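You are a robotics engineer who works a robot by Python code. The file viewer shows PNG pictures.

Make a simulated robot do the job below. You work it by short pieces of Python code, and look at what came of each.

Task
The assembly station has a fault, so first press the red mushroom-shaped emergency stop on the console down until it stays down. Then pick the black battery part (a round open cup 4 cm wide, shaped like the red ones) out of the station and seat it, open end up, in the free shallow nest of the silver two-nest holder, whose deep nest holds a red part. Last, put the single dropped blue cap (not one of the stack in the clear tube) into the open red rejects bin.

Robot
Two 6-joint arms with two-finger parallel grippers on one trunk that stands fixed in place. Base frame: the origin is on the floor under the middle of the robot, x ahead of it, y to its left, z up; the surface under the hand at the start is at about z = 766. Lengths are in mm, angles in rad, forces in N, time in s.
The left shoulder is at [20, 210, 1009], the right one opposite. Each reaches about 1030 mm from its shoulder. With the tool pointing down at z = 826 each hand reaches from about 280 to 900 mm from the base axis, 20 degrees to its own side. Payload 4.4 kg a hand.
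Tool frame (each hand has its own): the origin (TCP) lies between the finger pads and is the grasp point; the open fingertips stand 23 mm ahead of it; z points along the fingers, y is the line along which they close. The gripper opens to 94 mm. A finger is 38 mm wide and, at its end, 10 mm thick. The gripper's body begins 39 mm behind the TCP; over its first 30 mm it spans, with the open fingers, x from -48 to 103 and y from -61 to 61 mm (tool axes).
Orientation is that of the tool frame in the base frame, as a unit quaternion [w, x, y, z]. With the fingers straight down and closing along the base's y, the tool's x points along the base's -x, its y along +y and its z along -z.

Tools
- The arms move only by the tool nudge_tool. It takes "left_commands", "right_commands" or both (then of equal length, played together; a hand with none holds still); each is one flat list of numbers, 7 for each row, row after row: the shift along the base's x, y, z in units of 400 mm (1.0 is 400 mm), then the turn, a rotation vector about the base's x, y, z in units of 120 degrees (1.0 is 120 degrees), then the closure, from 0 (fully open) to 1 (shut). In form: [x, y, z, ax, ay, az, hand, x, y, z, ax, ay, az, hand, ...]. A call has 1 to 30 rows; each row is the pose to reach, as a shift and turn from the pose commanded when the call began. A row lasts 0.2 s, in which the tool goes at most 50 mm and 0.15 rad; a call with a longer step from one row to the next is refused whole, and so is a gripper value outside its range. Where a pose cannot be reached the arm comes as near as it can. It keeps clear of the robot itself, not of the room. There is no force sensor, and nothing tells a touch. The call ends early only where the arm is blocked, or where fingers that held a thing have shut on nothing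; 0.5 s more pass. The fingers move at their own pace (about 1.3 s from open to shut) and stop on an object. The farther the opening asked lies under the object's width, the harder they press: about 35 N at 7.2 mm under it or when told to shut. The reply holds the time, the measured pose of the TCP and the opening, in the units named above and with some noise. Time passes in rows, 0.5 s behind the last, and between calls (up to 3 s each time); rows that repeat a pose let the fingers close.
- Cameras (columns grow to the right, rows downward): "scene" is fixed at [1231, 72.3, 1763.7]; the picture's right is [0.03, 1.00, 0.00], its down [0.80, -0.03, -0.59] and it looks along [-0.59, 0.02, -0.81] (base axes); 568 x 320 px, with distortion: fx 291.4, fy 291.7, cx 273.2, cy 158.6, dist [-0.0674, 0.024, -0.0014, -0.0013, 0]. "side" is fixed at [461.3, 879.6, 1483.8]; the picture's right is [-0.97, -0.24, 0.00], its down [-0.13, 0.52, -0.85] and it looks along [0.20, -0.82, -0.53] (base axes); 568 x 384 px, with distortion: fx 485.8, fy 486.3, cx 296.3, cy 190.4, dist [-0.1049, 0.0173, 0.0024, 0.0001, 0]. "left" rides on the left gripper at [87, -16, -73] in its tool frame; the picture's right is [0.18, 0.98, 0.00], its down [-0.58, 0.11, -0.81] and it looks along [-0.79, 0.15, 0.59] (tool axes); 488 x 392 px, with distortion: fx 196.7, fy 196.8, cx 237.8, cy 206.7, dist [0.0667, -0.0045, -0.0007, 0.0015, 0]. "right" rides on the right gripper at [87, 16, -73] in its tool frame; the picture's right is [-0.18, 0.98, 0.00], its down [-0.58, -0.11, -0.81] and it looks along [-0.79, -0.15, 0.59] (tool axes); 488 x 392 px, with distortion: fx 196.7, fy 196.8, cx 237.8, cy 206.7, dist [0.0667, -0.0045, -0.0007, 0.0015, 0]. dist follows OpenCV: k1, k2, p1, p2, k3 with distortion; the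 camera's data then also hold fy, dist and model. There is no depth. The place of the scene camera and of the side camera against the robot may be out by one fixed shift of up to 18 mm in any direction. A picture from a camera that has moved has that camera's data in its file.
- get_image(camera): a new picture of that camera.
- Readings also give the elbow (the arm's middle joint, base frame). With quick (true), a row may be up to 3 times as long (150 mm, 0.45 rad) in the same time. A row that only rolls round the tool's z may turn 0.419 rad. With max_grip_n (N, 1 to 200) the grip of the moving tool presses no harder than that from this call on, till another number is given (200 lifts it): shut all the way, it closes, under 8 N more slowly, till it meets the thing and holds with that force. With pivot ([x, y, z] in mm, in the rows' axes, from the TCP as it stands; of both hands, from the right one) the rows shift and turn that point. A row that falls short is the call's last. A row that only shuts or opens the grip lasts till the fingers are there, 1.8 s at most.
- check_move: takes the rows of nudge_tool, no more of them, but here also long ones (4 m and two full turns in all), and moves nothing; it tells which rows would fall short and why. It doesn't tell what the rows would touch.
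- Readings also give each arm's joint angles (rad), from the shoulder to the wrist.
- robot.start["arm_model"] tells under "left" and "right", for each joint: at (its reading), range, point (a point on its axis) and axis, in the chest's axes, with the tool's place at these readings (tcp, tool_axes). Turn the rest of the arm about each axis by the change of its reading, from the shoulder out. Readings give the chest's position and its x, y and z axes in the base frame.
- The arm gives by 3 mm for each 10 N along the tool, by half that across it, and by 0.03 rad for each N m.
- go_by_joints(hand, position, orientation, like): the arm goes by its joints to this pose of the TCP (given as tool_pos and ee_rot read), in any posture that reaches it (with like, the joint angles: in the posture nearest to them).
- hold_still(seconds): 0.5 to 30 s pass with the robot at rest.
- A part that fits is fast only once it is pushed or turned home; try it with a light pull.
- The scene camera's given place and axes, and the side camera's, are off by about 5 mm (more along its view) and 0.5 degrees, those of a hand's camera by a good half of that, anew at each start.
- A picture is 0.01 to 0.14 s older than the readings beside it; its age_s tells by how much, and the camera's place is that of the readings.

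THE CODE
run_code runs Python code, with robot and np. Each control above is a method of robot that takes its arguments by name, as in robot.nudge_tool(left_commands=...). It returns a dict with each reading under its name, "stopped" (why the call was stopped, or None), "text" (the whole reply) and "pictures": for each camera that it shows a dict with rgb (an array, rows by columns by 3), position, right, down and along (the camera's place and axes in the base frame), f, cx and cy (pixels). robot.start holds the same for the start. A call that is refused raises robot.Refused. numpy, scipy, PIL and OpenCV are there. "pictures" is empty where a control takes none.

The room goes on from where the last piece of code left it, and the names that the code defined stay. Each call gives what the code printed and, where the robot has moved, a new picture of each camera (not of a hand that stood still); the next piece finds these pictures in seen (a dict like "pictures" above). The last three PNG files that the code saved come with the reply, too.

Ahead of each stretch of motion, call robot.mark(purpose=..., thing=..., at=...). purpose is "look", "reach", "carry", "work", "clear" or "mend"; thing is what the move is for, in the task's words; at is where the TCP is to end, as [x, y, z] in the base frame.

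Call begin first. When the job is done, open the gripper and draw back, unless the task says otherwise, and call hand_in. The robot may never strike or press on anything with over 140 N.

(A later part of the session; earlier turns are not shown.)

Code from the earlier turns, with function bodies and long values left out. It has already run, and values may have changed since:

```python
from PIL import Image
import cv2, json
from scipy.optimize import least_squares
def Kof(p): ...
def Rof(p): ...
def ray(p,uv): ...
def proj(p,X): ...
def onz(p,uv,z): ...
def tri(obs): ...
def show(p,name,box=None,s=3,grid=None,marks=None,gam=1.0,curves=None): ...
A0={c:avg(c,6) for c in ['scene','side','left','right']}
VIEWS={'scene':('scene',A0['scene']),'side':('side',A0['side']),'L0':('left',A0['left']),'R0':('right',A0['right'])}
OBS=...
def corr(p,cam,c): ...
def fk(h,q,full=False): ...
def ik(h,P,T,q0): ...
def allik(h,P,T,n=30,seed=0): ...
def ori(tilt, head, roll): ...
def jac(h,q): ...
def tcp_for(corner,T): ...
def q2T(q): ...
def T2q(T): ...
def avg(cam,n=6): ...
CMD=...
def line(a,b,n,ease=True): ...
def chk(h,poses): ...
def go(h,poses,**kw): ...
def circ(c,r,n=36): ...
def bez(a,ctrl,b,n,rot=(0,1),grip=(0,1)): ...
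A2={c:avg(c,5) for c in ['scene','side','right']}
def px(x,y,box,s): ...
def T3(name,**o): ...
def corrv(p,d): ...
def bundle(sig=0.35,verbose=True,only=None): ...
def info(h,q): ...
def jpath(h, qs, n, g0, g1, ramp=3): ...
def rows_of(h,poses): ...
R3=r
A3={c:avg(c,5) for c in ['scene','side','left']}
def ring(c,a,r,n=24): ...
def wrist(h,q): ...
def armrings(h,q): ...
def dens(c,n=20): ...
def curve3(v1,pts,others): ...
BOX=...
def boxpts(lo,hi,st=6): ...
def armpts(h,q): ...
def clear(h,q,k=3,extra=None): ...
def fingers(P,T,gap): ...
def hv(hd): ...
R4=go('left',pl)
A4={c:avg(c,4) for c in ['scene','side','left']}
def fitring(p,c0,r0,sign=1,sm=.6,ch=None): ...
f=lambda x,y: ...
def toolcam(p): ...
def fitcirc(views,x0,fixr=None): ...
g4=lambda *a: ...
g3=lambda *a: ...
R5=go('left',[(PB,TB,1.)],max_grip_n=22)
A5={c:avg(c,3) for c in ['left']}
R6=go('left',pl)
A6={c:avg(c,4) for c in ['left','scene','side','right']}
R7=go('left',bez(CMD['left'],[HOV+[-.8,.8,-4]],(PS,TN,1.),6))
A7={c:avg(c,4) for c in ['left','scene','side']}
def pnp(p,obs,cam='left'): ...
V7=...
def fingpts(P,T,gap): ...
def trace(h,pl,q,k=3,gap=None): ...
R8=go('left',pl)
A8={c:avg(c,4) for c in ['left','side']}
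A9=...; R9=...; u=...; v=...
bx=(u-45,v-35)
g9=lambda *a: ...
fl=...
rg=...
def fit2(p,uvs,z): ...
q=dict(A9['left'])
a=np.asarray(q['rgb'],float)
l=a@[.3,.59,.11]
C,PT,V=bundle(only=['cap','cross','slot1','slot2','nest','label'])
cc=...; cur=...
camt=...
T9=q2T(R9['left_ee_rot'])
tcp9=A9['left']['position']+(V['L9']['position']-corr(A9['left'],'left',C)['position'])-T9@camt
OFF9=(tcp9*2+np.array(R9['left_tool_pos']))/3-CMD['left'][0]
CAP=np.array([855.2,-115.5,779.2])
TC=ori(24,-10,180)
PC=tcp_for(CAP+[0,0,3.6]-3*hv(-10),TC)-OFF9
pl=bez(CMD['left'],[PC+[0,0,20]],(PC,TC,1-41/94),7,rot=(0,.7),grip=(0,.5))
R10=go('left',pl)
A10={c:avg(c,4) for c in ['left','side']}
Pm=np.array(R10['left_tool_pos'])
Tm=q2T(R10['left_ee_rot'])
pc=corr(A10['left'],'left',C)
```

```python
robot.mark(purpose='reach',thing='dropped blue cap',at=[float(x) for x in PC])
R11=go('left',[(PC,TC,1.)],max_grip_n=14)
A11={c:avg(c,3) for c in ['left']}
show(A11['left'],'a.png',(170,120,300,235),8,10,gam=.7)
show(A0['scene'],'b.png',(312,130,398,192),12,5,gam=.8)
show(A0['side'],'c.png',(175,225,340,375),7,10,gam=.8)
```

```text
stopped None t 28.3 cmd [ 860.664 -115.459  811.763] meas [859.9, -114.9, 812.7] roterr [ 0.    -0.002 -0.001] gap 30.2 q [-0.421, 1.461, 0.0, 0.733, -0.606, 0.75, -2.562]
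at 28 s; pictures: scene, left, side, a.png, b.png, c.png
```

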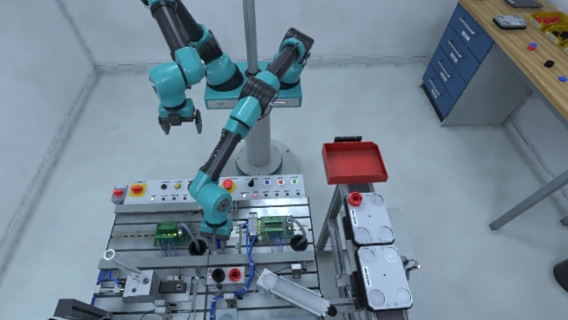

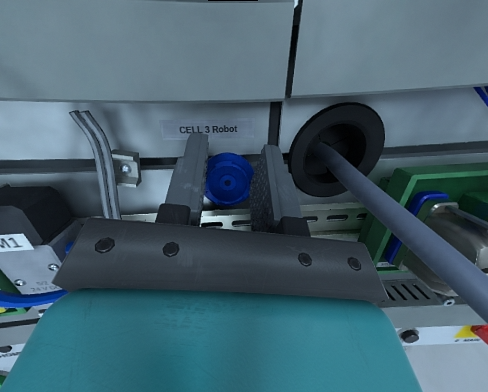

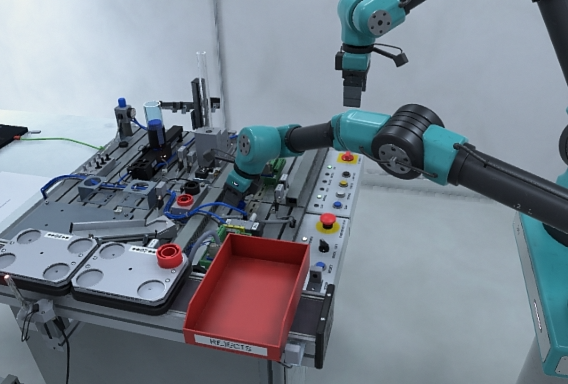

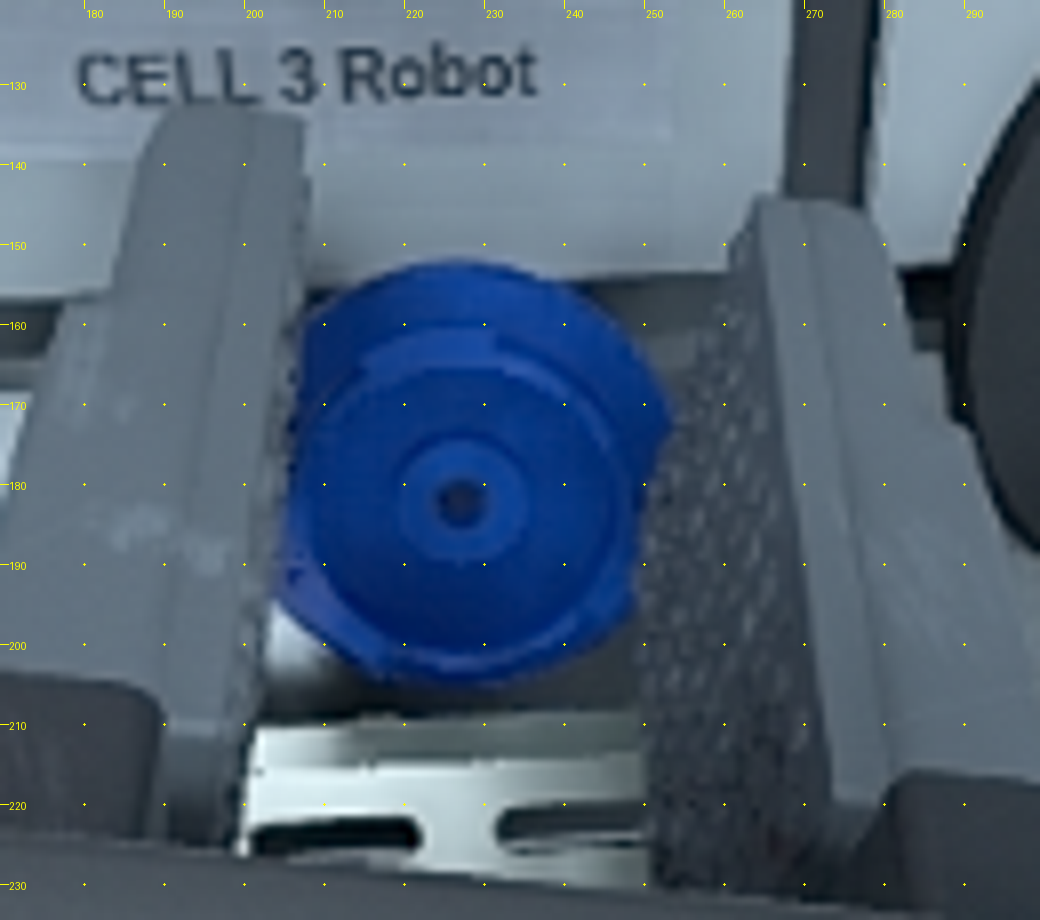

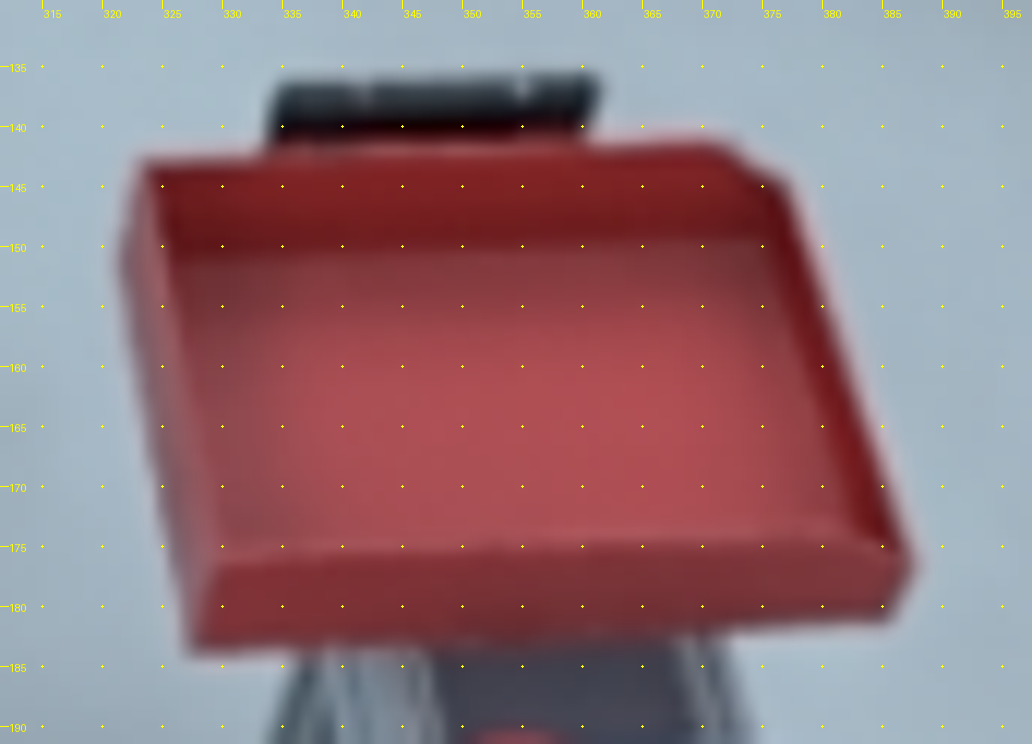

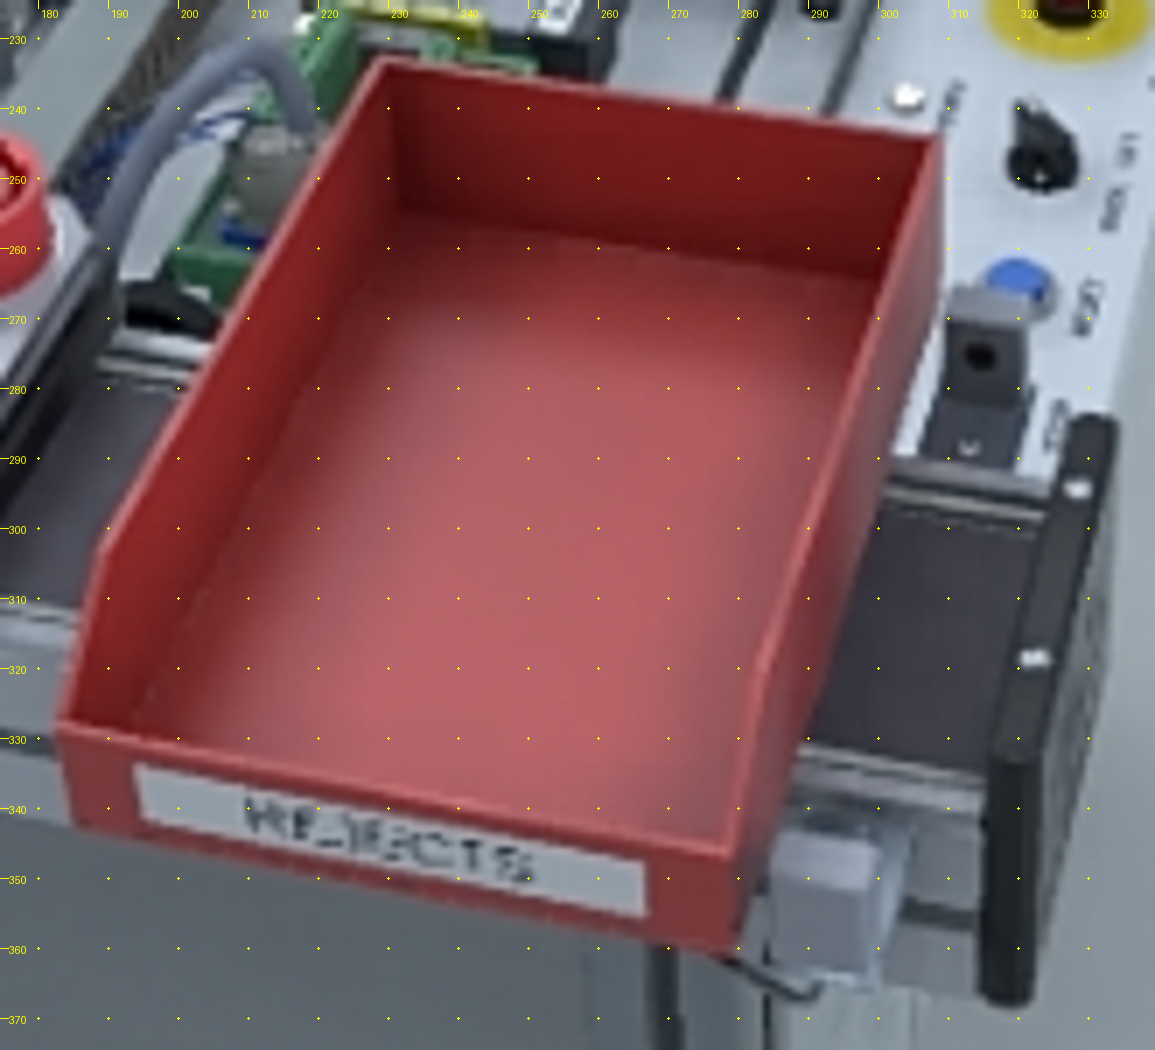

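```python
a=T3('far-y top',scene=(329.2,176),side=(229.3,233.3),L0=(253.1,159.5)); T3('near-y top',scene=(323,142.8),side=(308.5,243.8),L0=(270.5,102.5))
T3('far+y bottom',scene=(385.5,181.3),side=(185.5,342.5)); b=T3('near+y top',scene=(377.3,144.3),side=(278.7,346),L0=(363.5,112.5))
for z in (940,944,948,952): print(z,proj(V['side'],[a[0]-1,a[1]+1,z]),proj(V['scene'],[b[0]+1,b[1]-1,z]))
BOX.pop('bin',None)
BOX.update(binN=([588,254,940],[594,460,992]),binF=([726,254,940],[732,460,992]),binR=([588,254,940],[732,261,992]),binL=([588,454,940],[732,461,973]),binB=([588,254,900],[732,460,946]),pal=([770,295,900],[1140,440,972]),redpal=([788,308,960],[830,352,990]))
TD=ori(24,30,180); capb_t=TC.T@(CAP+[0,1.5,0]-(PC+[-.5,.5,.6])); print(capb_t)
PD=np.array([656,356,948.])-TD@capb_t; HD=PD+[0,0,22]; print(PD)
pl=bez(CMD['left'],[PC+[0,0,130],PC+[-10,0,290],[740,120,1130],HD+[0,-10,150],HD+[0,0,90]],(HD,TD,1.),25,rot=(.15,.85))
trace('left',pl+[(PD,TD,1.)],R11['left_joint angles'],gap=30.2); chk('left',pl+[(PD,TD,1.)])
print(max(np.linalg.norm(pl[i+1][0]-pl[i][0]) for i in range(len(pl)-1)))
```

```text
far-y top [727.  260.7 987.8] [[0.3, -0.0], [0.1, 0.0], [-0.4, -0.0]]
near-y top [589.9 258.9 988.7] [[0.1, -0.0], [0.3, 0.2], [-0.3, 0.3]]
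far+y bottom [725.2 459.6 940.3] [[-0.0, -0.0], [-0.0, 0.0]]
near+y top [587.4 457.1 968.9] [[-0.1, -0.0], [0.1, 0.4], [-0.1, 0.3]]
940 [[231.904 255.647]] [[374.726 149.532]]
944 [[231.731 253.869]] [[375.029 148.847]]
948 [[231.557 252.081]] [[375.333 148.158]]
952 [[231.383 250.283]] [[375.639 147.465]]
[-18.107  -0.082  28.239]
[660.419 358.457 981.163]
[ 860.7 -115.5  814.7] [-0.423  1.459  0.     0.731 -0.603  0.757 -2.562] 0.0 smin 39.7 det -1 [(14.3, 'fing', 'duct'), (23.5, 'body', 'G2'), (32.6, 'body', 'fit')]
[ 860.6 -115.4  823.6] [-0.426  1.447  0.     0.733 -0.598  0.766 -2.566] 0.0 smin 40.2 det -1 [(15.3, 'fing', 'duct'), (25.9, 'body', 'G2'), (36.0, 'fing', 'G2')]
[ 860.4 -115.3  838.3] [-0.432  1.428  0.     0.737 -0.59   0.781 -2.572] 0.0 smin 41.0 det -1 [(24.7, 'fing', 'duct'), (32.1, 'body', 'G2'), (37.4, 'fing', 'G2')]
[ 859.8 -114.6  858.5] [-0.44   1.402  0.     0.743 -0.58   0.802 -2.581] 0.0 smin 42.2 det -1 [(40.7, 'fing', 'G2'), (41.0, 'body', 'G2'), (42.9, 'fing', 'duct')]
[ 858.3 -112.5  883.7] [-0.449  1.366  0.     0.756 -0.569  0.825 -2.59 ] 0.0 smin 43.8 det -1 [(48.5, 'fing', 'G2'), (55.6, 'body', 'G2'), (66.5, 'fing', 'duct')]
[ 855.2 -107.4  913.4] [-0.457  1.317  0.     0.784 -0.56   0.847 -2.597] 0.0 smin 46.4 det -1 [(62.7, 'fing', 'G2'), (70.9, 'fing', 'H1'), (80.1, 'body', 'G2')]
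[849.7 -97.4 946. ] [-0.464  1.255  0.     0.833 -0.57   0.867 -2.561] 0.0 smin 50.1 det -1 [(84.7, 'fing', 'H1'), (85.2, 'fing', 'G2'), (104.6, 'fing', 'fit')]
[841.  -80.6 979.3] [-0.467  1.179  0.     0.909 -0.592  0.881 -2.498] 0.0 smin 54.8 det -1 [(106.6, 'fing', 'H1'), (116.0, 'fing', 'G2'), (128.4, 'fing', 's1')]
[ 829.1  -56.3 1010.8] [-0.463  1.091  0.     1.007 -0.619  0.885 -2.43 ] 0.0 smin 59.7 det -1 [(133.8, 'fing', 'H1'), (152.0, 'fing', 's1'), (154.9, 'fing', 'G2')]
[ 814.6  -25.3 1038.5] [-0.451  0.999  0.     1.115 -0.648  0.883 -2.361] 0.0 smin 64.1 det -1 [(163.8, 'fing', 'H1'), (179.4, 'fing', 's1'), (180.9, 'fing', 'G1')]
[ 798.2   10.9 1061.5] [-0.433  0.907  0.     1.223 -0.678  0.877 -2.294] 0.0 smin 67.4 det -1 [(178.3, 'fing', 'G1'), (189.9, 'fing', 'H1'), (199.3, 'fing', 'plug')]
[ 780.8   50.5 1079.9] [-0.407  0.819  0.     1.326 -0.707  0.872 -2.233] 0.0 smin 69.7 det -1 [(182.2, 'fing', 'G1'), (191.0, 'fing', 'binF'), (191.0, 'fing', 'binR')]
[ 762.9   92.1 1094. ] [-0.376  0.738  0.     1.42  -0.734  0.865 -2.178] 0.0 smin 71.2 det -1 [(156.3, 'fing', 'binF'), (156.3, 'fing', 'binR'), (175.1, 'body', 'binR')]
[ 745.2  134.5 1104. ] [-0.339  0.664  0.     1.503 -0.759  0.859 -2.131] 0.0 smin 72.2 det -1 [(126.7, 'fing', 'binF'), (126.7, 'fing', 'binR'), (159.2, 'body', 'binR')]
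[ 728.   176.7 1110.2] [-0.297  0.598  0.     1.575 -0.782  0.851 -2.092] 0.0 smin 72.6 det -1 [(104.7, 'fing', 'binR'), (105.6, 'fing', 'binF'), (146.0, 'fing', 'binB')]
[ 711.8  217.6 1112.6] [-0.25   0.542  0.     1.638 -0.804  0.84  -2.058] 0.0 smin 72.5 det -1 [(93.0, 'fing', 'binR'), (98.3, 'fing', 'binF'), (136.6, 'fing', 'binN')]
[ 696.8  256.3 1110.8] [-0.201  0.496  0.     1.691 -0.826  0.825 -2.029] 0.0 smin 71.8 det -1 [(90.3, 'fing', 'binR'), (96.1, 'fing', 'binF'), (123.1, 'fing', 'binN')]
[ 683.5  291.7 1104.3] [-0.149  0.462  0.     1.739 -0.851  0.804 -1.999] 0.0 smin 70.3 det -1 [(83.6, 'fing', 'binR'), (91.3, 'fing', 'binF'), (108.7, 'fing', 'binN')]
[ 672.5  321.8 1091.7] [-0.097  0.44   0.     1.784 -0.881  0.769 -1.978] 0.0 smin 67.4 det -1 [(78.4, 'fing', 'binR'), (84.5, 'fing', 'binF'), (91.6, 'fing', 'binN')]
[ 665.   343.4 1072.2] [-0.049  0.435  0.     1.828 -0.918  0.715 -1.968] 0.0 smin 62.6 det -1 [(70.6, 'fing', 'binF'), (72.1, 'fing', 'binN'), (75.3, 'fing', 'binR')]
[ 661.6  354.1 1049.5] [-0.013  0.445  0.     1.866 -0.97   0.665 -1.931] 0.0 smin 57.9 det -1 [(52.2, 'fing', 'binF'), (55.2, 'fing', 'binN'), (71.6, 'fing', 'binR')]
[ 660.6  357.5 1029.7] [ 0.01   0.462  0.     1.894 -1.024  0.627 -1.884] 0.0 smin 54.2 det -1 [(37.6, 'fing', 'binF'), (46.3, 'fing', 'binN'), (54.9, 'fing', 'binB')]
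[ 660.4  358.3 1015. ] [ 0.024  0.476  0.     1.913 -1.067  0.601 -1.843] 0.0 smin 51.7 det -1 [(30.5, 'fing', 'binF'), (40.3, 'fing', 'binB'), (40.9, 'fing', 'binN')]
[ 660.4  358.5 1006.1] [ 0.033  0.486  0.     1.923 -1.096  0.587 -1.816] 0.0 smin 50.2 det -1 [(28.9, 'fing', 'binF'), (31.4, 'fing', 'binB'), (35.1, 'body', 'binN')]
[ 660.4  358.5 1003.2] [ 0.036  0.489  0.     1.927 -1.106  0.582 -1.807] 0.0 smin 49.8 det -1 [(28.4, 'fing', 'binB'), (28.9, 'fing', 'binF'), (32.1, 'body', 'binN')]
[660.4 358.5 981.2] [ 0.057  0.514  0.     1.951 -1.183  0.549 -1.735] 0.0 smin 46.6 det -1 [(6.4, 'fing', 'binB'), (10.8, 'body', 'binN'), (28.6, 'fing', 'binN')]
every row is in reach
47.41878523194125
at 28 s; pictures: scene, side
```

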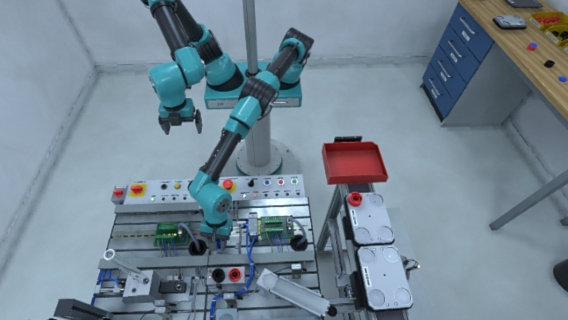

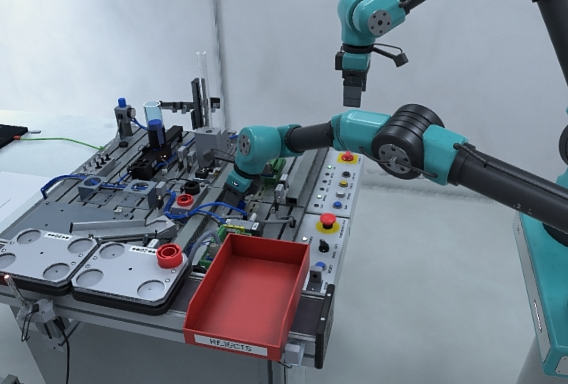

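```python
TD=ori(24,38,180); PD=np.array([658,358,945.])-TD@capb_t
pl=bez(CMD['left'],[PC+[0,0,120],PC+[-10,10,260],[745,120,1095],PD+[0,-10,150],PD+[0,0,100]],(PD,TD,1.),25,rot=(.15,.85))
q=R11['left_joint angles']; mins=[]
for P,T,g in pl:
    q,e=ik('left',P,T,q); mins.append(clear('left',q,1,fingpts(P,T,30.2))[0])
print(mins); r=chk('left',pl)
if 'every row' in r['text'] and min(m[0] for m in mins[:-2])>8:
    robot.mark(purpose='carry',thing='dropped blue cap',at=[float(x) for x in PD])
    R12=go('left',pl)
    A12={c:avg(c,3) for c in ['left','side']}
    show(A12['left'],'a.png',(170,120,300,235),8,10,gam=.7)
    show(A12['side'],'b.png',(175,215,340,375),7,10,gam=.8)
```

```text
[(14.3, 'fing', 'duct'), (15.2, 'fing', 'duct'), (24.2, 'fing', 'duct'), (41.0, 'fing', 'G2'), (49.6, 'fing', 'G2'), (64.4, 'fing', 'G2'), (77.3, 'fing', 'H1'), (96.7, 'fing', 'H1'), (122.3, 'fing', 'H1'), (149.6, 'fing', 'H1'), (156.5, 'fing', 'G1'), (160.0, 'fing', 'G1'), (135.3, 'fing', 'binF'), (102.8, 'fing', 'binF'), (78.2, 'fing', 'binR'), (66.7, 'fing', 'binR'), (65.1, 'fing', 'binR'), (59.9, 'fing', 'binR'), (61.0, 'fing', 'binF'), (46.8, 'fing', 'binF'), (31.2, 'fing', 'binF'), (26.1, 'fing', 'binF'), (15.0, 'fing', 'binB'), (6.3, 'fing', 'binB'), (3.4, 'fing', 'binB')]
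every row is in reach
stopped None t 33.7 cmd [662.034 361.048 978.163] meas [660.9, 361.7, 978.0] roterr [-0.003  0.    -0.002] gap 30.2 q [0.051, 0.531, 0.0, 1.934, -1.19, 0.607, -1.597]
at 34 s; pictures: scene, left, side, a.png, b.png
```

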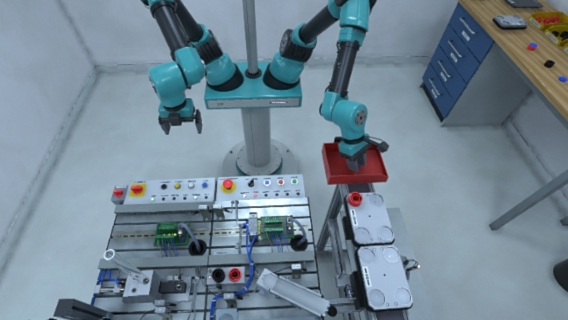

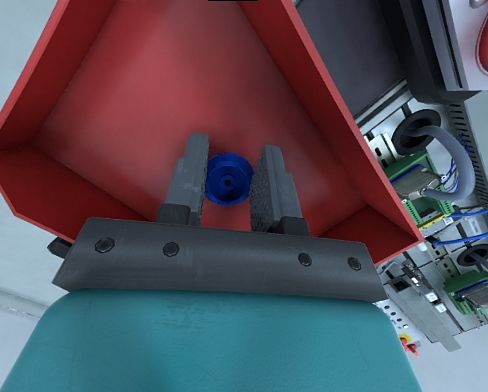

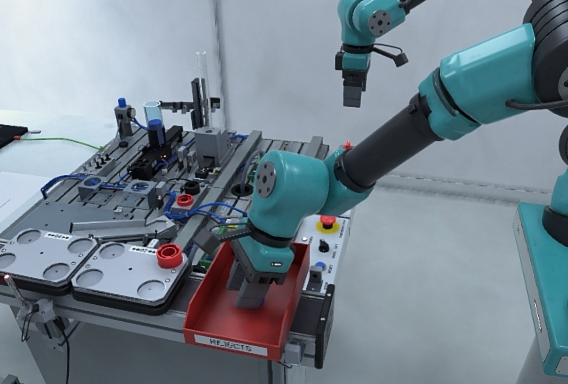

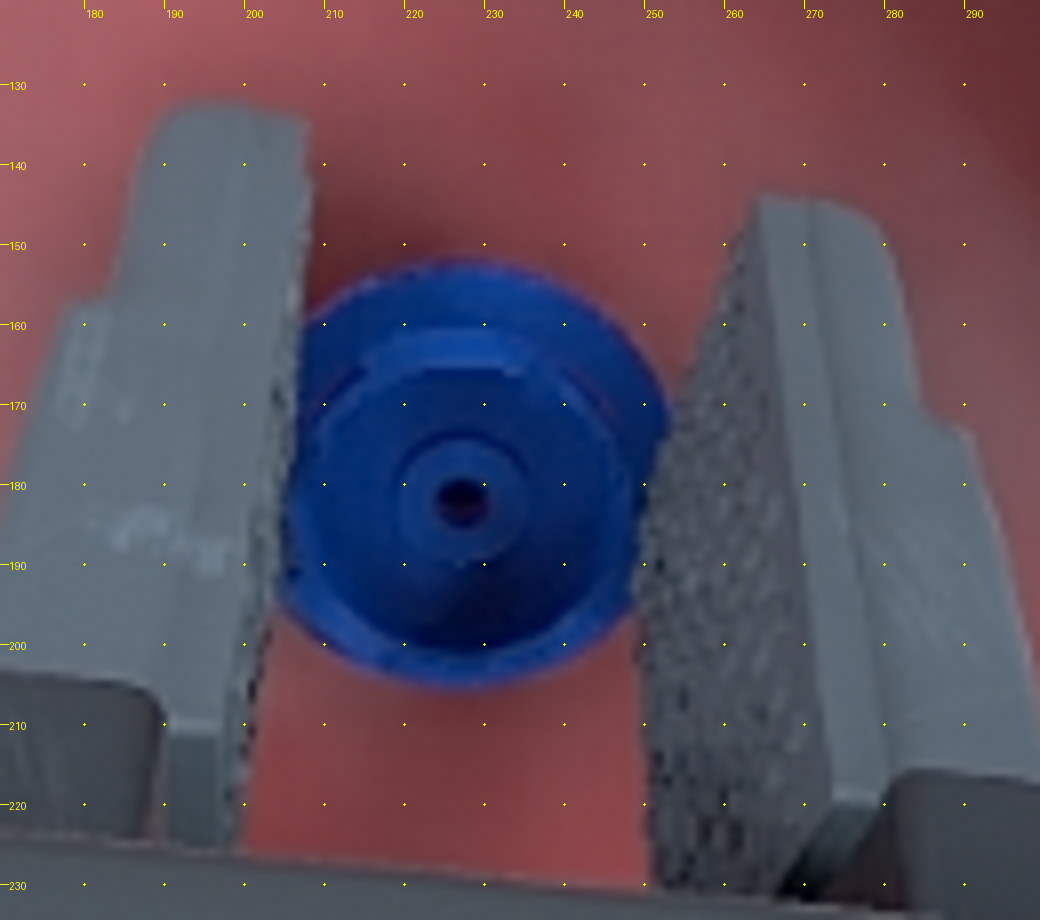

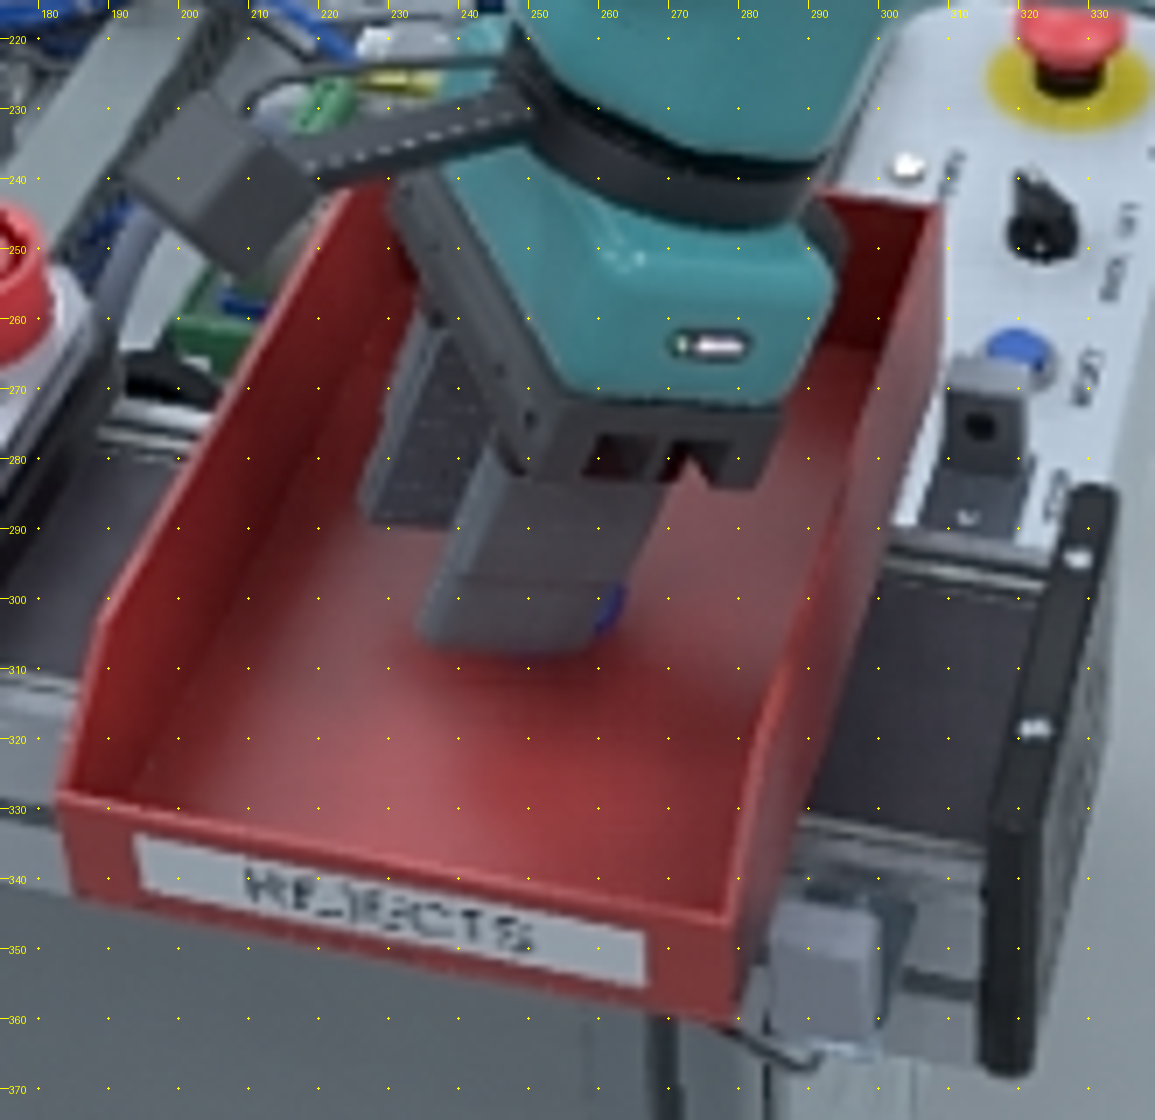

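```python
END=np.array([600,325,1150.]); g46=1-46/94
pl=[(PD,TD,g46)]+bez((PD,TD,g46),[PD+[0,0,110]],(END,TD,0.),9,grip=(.25,.95))
r=chk('left',pl)
if 'every row' in r['text']:
    robot.mark(purpose='clear',thing='dropped blue cap',at=[float(x) for x in END])
    R13=go('left',pl)
    AE={c:avg(c,5) for c in ['left','side','scene','right']}
    show(AE['side'],'a.png',(0,80,380,384),4)
    show(AE['scene'],'b.png',(80,130,440,320),4)
    d1=np.abs(AE['side']['rgb']-A0['side']['rgb']).max(2)[80:384,0:400]; d2=np.abs(AE['scene']['rgb']-A0['scene']['rgb']).max(2)[16:320,40:440]
    Image.fromarray(np.clip(np.hstack([d1,d2])*3,0,255).astype(np.uint8)).resize((1600,608)).save('c.png')
```

```text
every row is in reach
stopped None t 36.4 cmd [ 600.  325. 1150.] meas [600.0, 325.1, 1152.2] roterr [-0.001  0.001 -0.004] gap 94.1 q [-0.159, 0.267, 0.0, 1.899, -0.855, 0.897, -1.855]
at 36 s; pictures: scene, left, side, a.png, b.png, c.png
```

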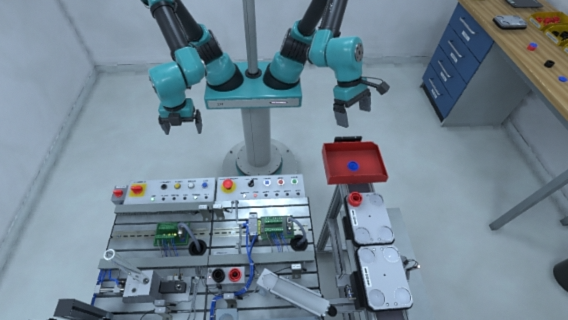

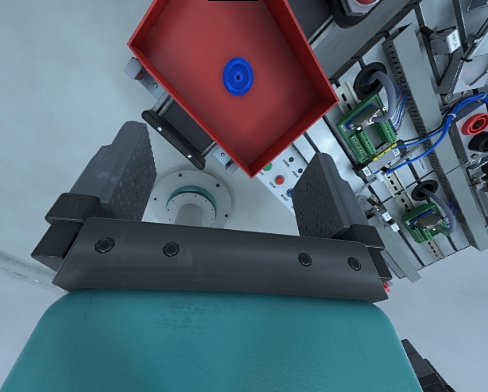

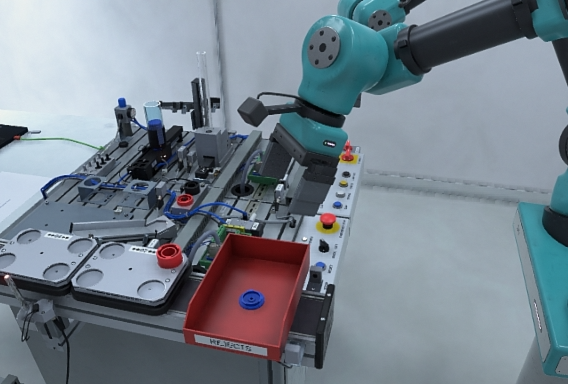

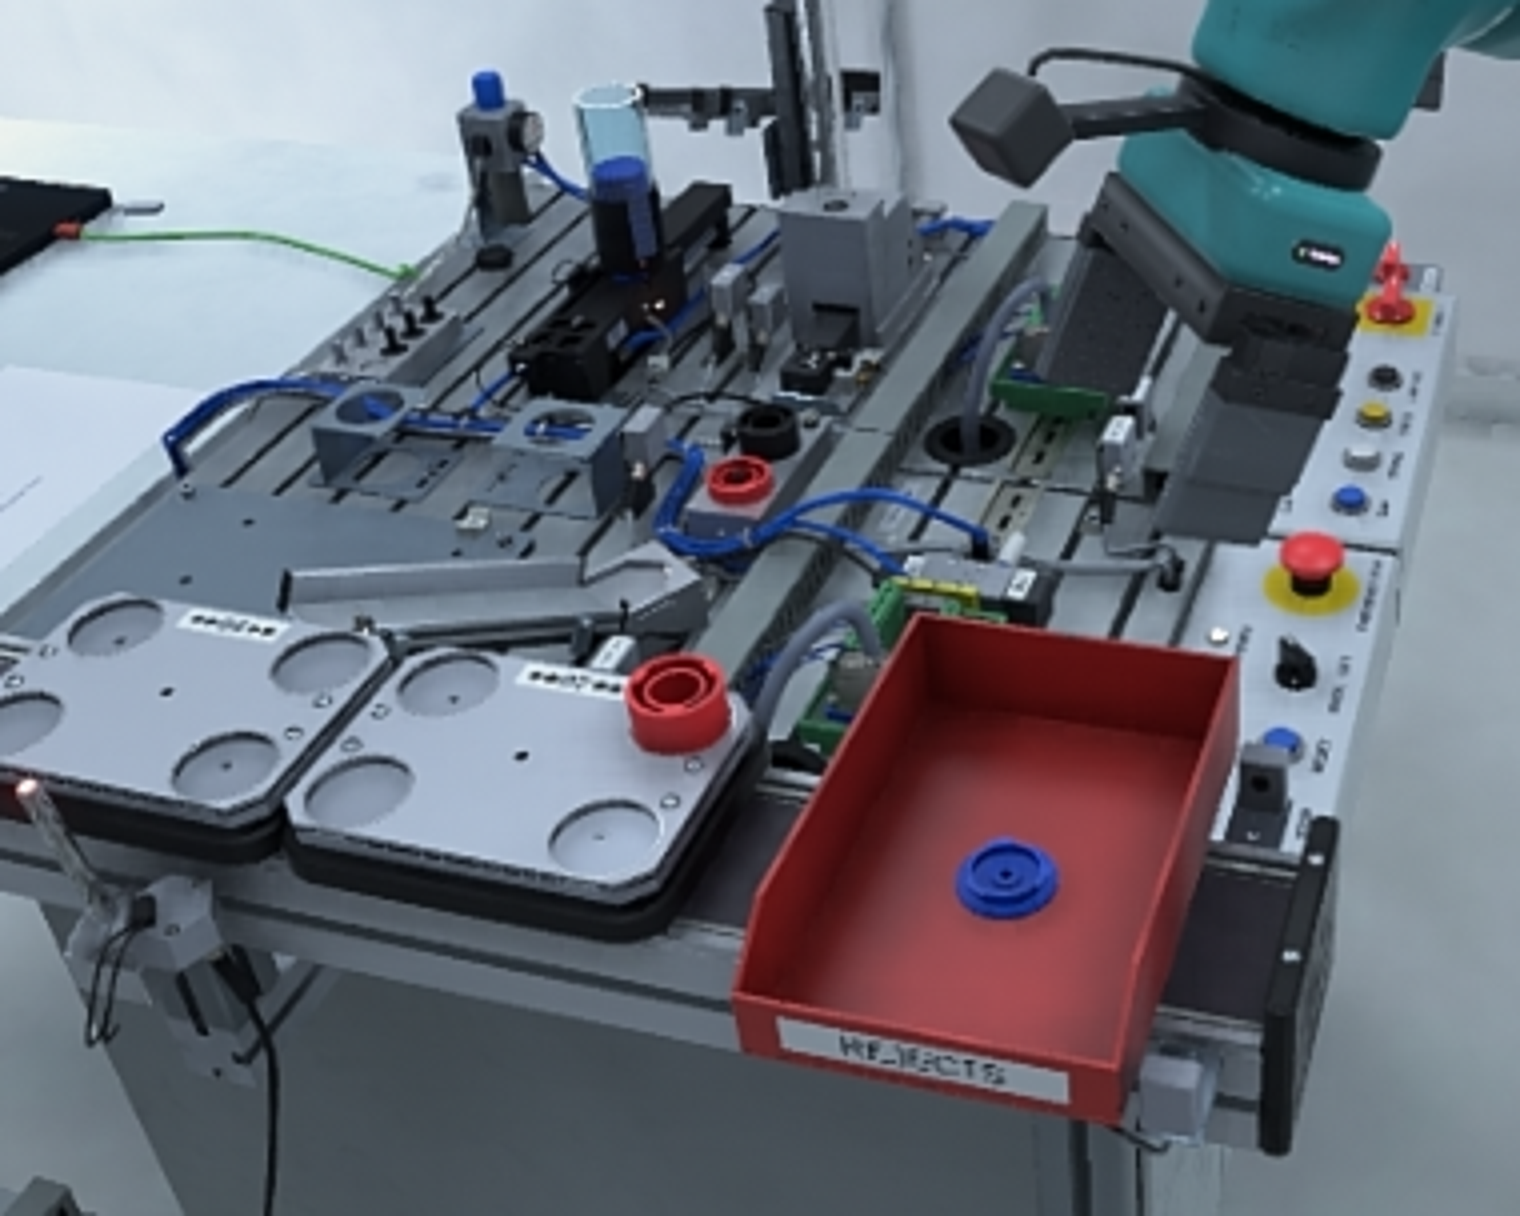

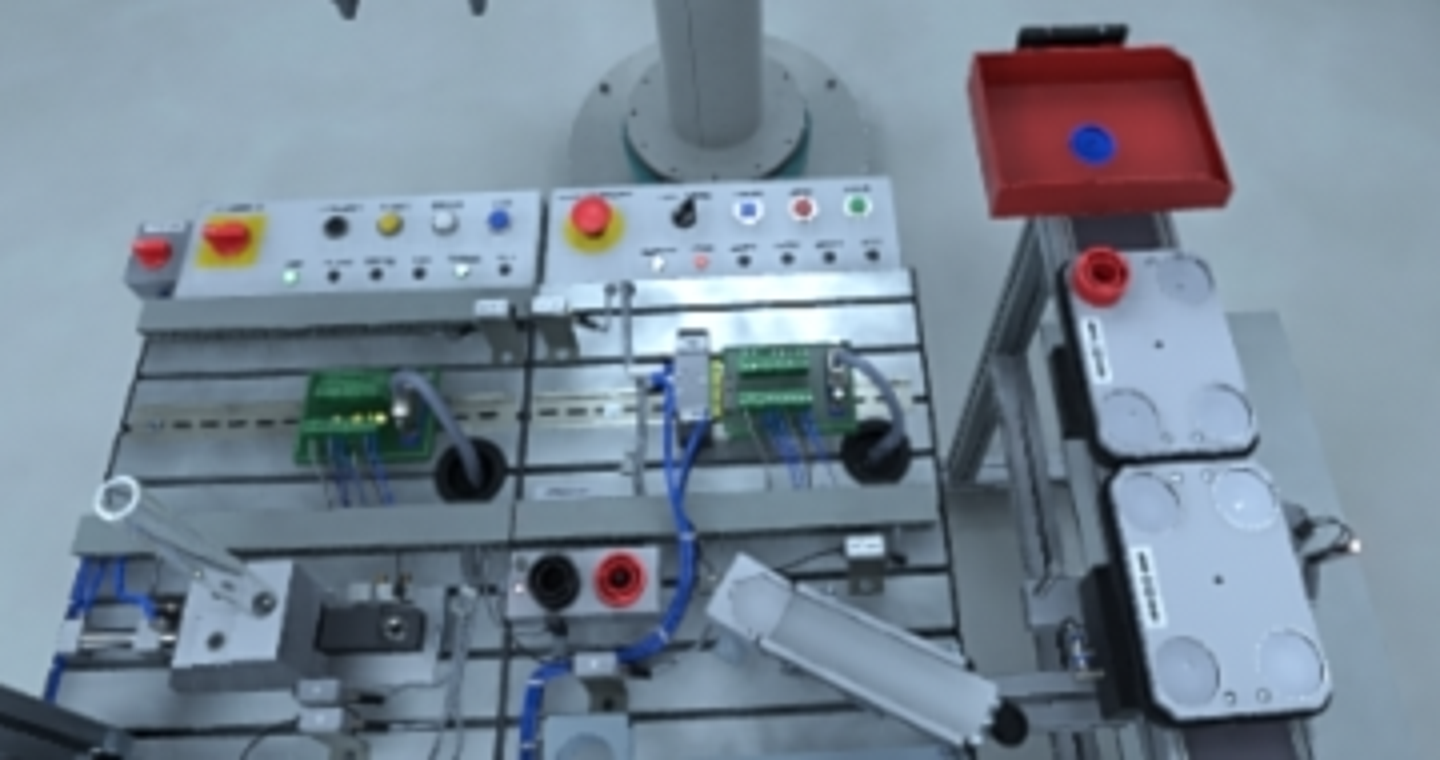

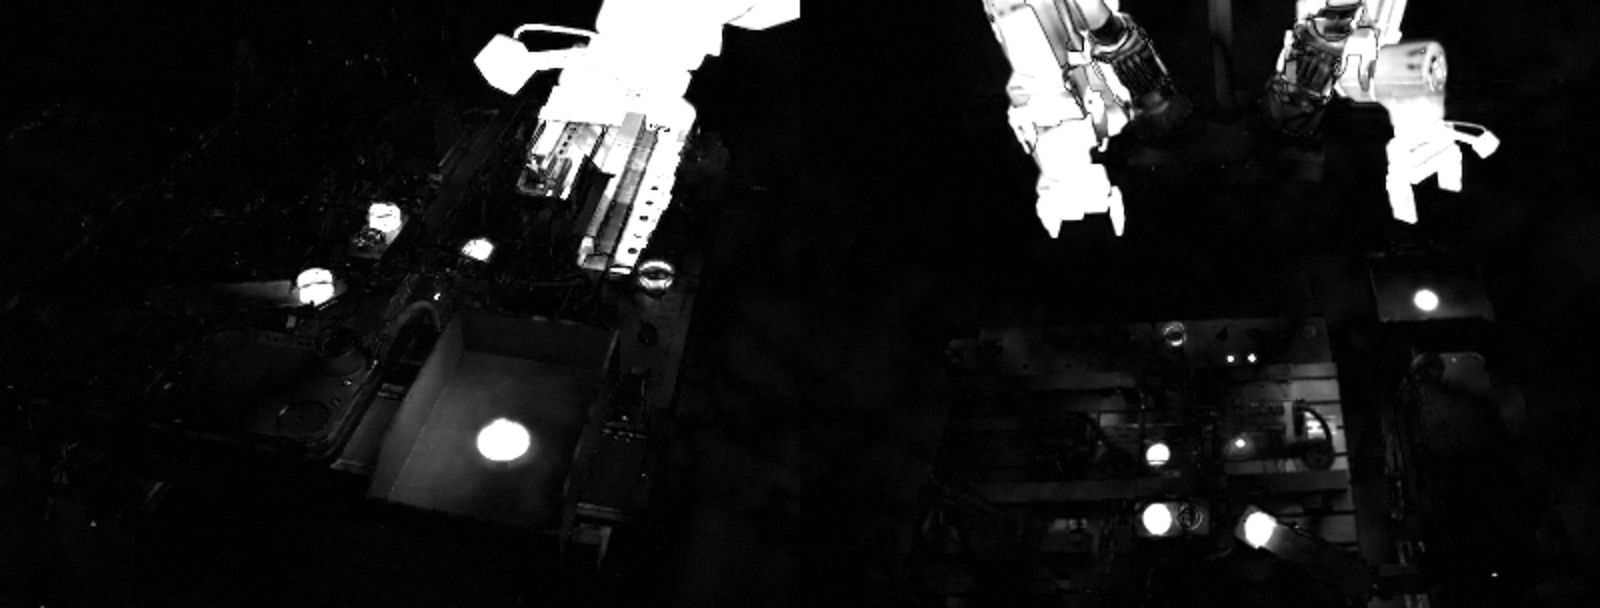

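```python
ims=[]
for A in (A0,AE):
    show(A['side'],'t.png',(168,176,208,212),18,None,gam=.7,curves=[proj(V['side'],circ(PT['nest']+[0,0,22.5],20))] if A is AE else None); ims.append(np.array(Image.open('t.png')))
Image.fromarray(np.hstack(ims)).save('a.png')
ims=[]
for A in (A2,AE):
    show(A['right'],'t.png',(282,186,326,222),16,None,gam=.7); ims.append(np.array(Image.open('t.png')))
Image.fromarray(np.hstack(ims)).save('b.png')
show(AE['left'],'t.png',(445,100,488,160),14,None,gam=.7)
```

```text
at 36 s; pictures: a.png, b.png, t.png
```

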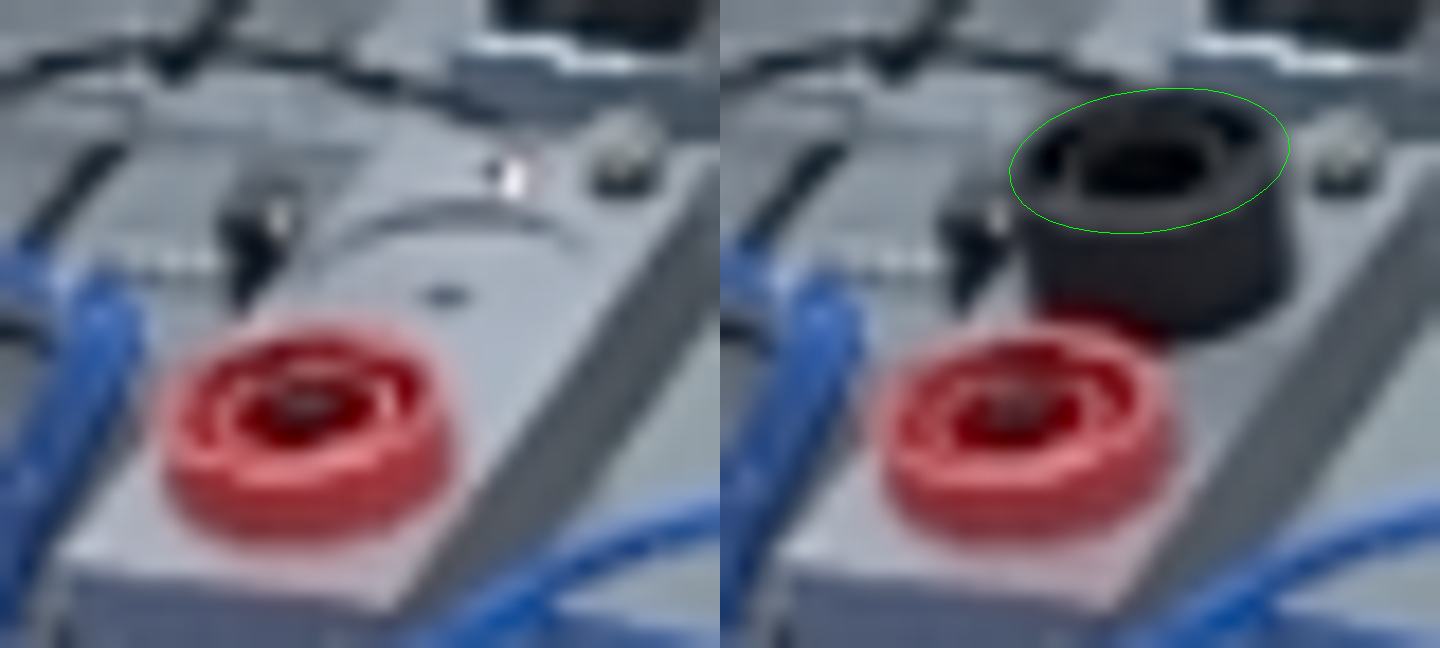

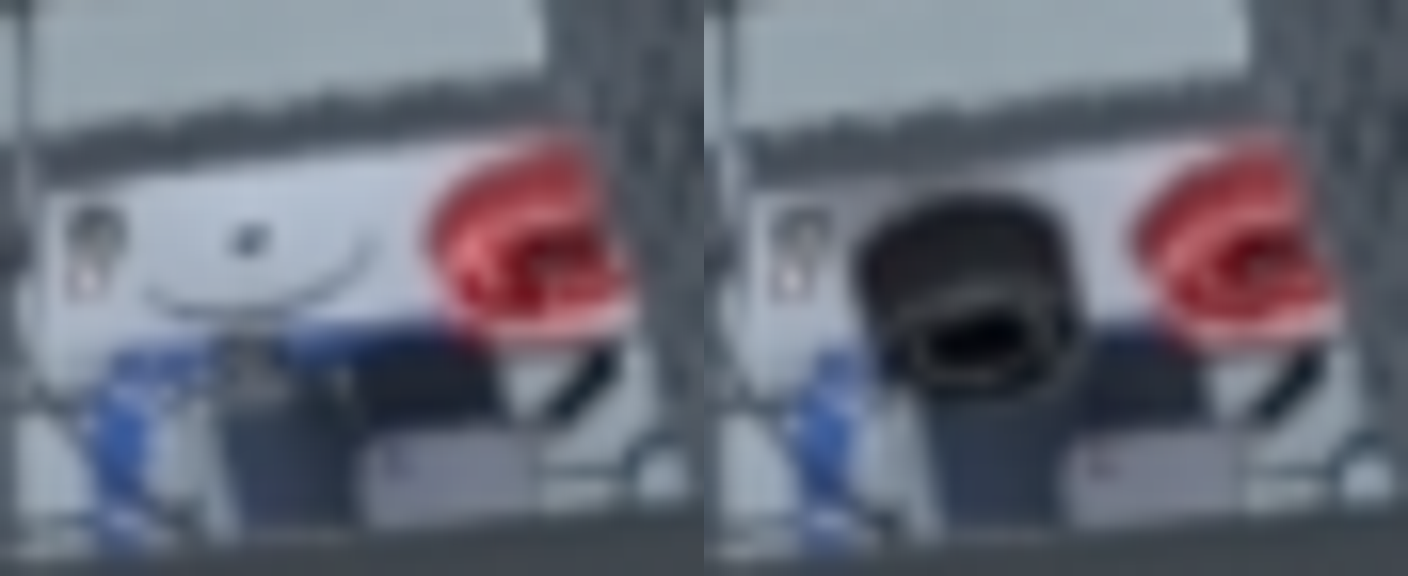

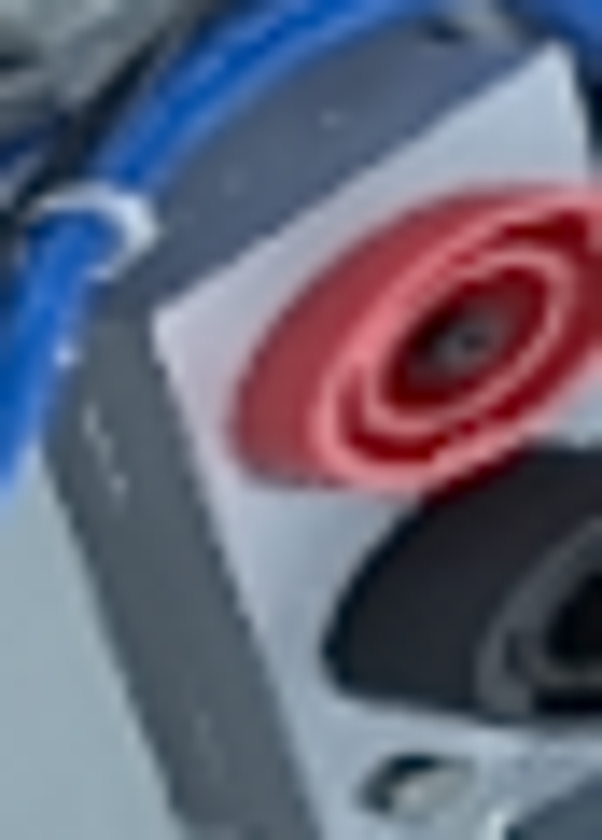

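```python
def topview(p,c,z,half=28,s=9):
    g=np.arange(-half,half,1/s); Y,X=np.meshgrid(c[1]-g,c[0]-g)
    uv=proj(p,np.c_[X.ravel(),Y.ravel(),np.full(X.size,z)]).reshape(*X.shape,2).astype(np.float32)
    a=cv2.remap(np.asarray(p['rgb'],np.float32),uv[...,0],uv[...,1],cv2.INTER_CUBIC); return (255*(np.clip(a,0,255)/255)**.8).astype(np.uint8)
c=[975.3,-52.5]
vs=[V['L4'],V7,corr(A8['left'],'left',C),corr(AE['left'],'left',C),V['scene'],corr(AE['scene'],'scene',C)]
t=[topview(p,c,823.5) for p in vs]
Image.fromarray(np.vstack([np.hstack(t[:3]),np.hstack(t[3:])])).save('a.png')
```

```text
at 36 s; pictures: a.png
```

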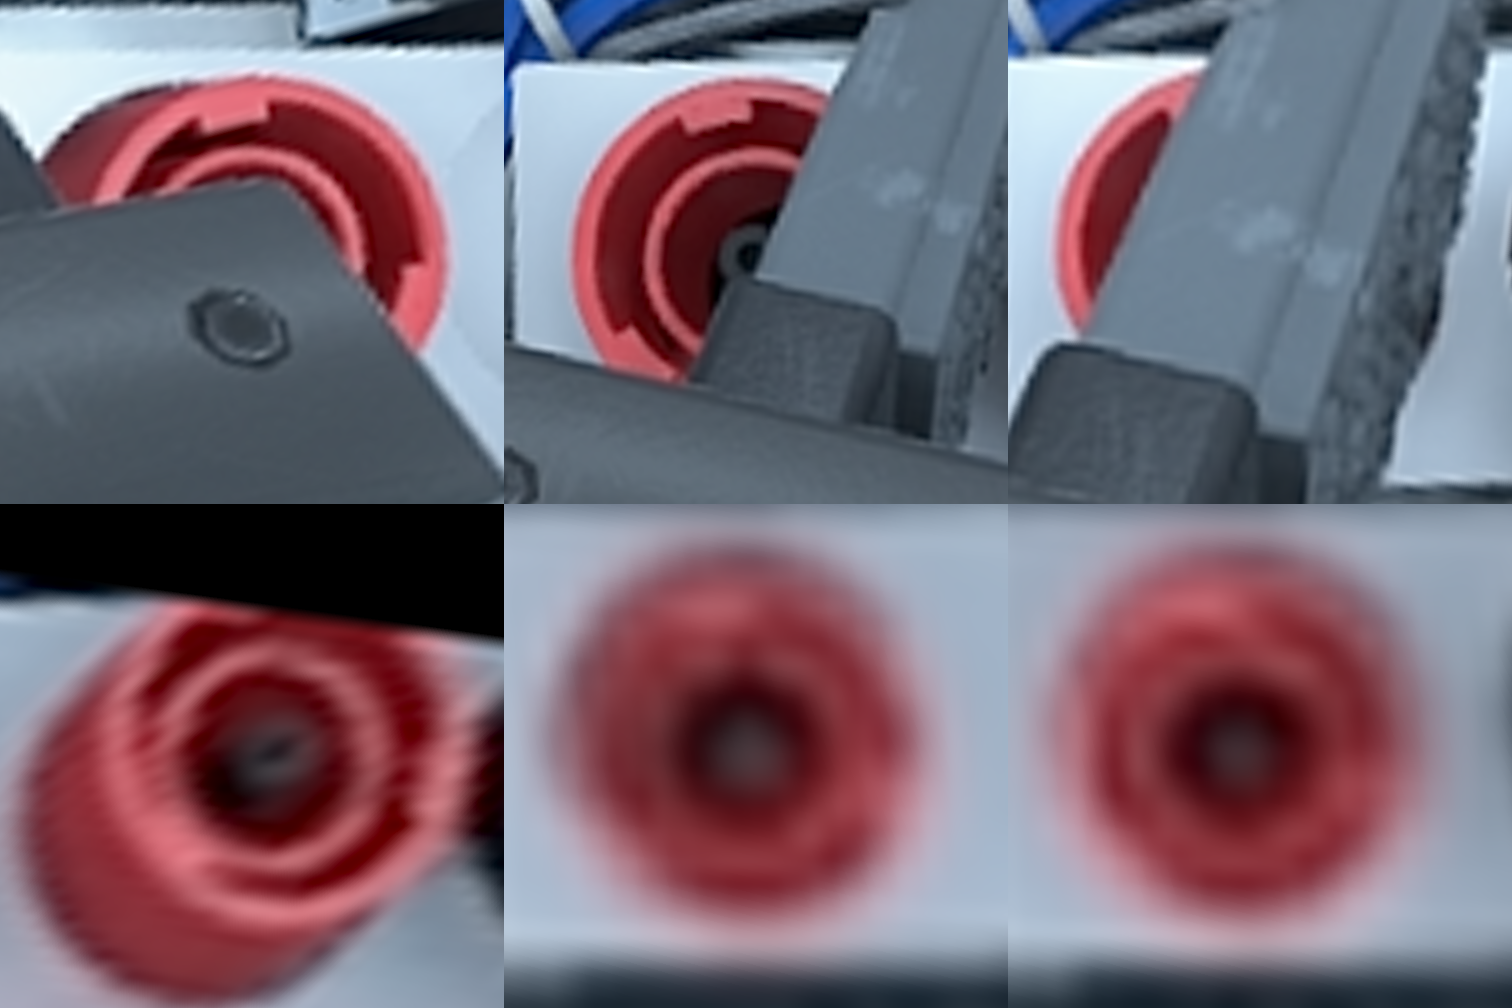

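Request:
hand_in()

```text
Handed in.
```

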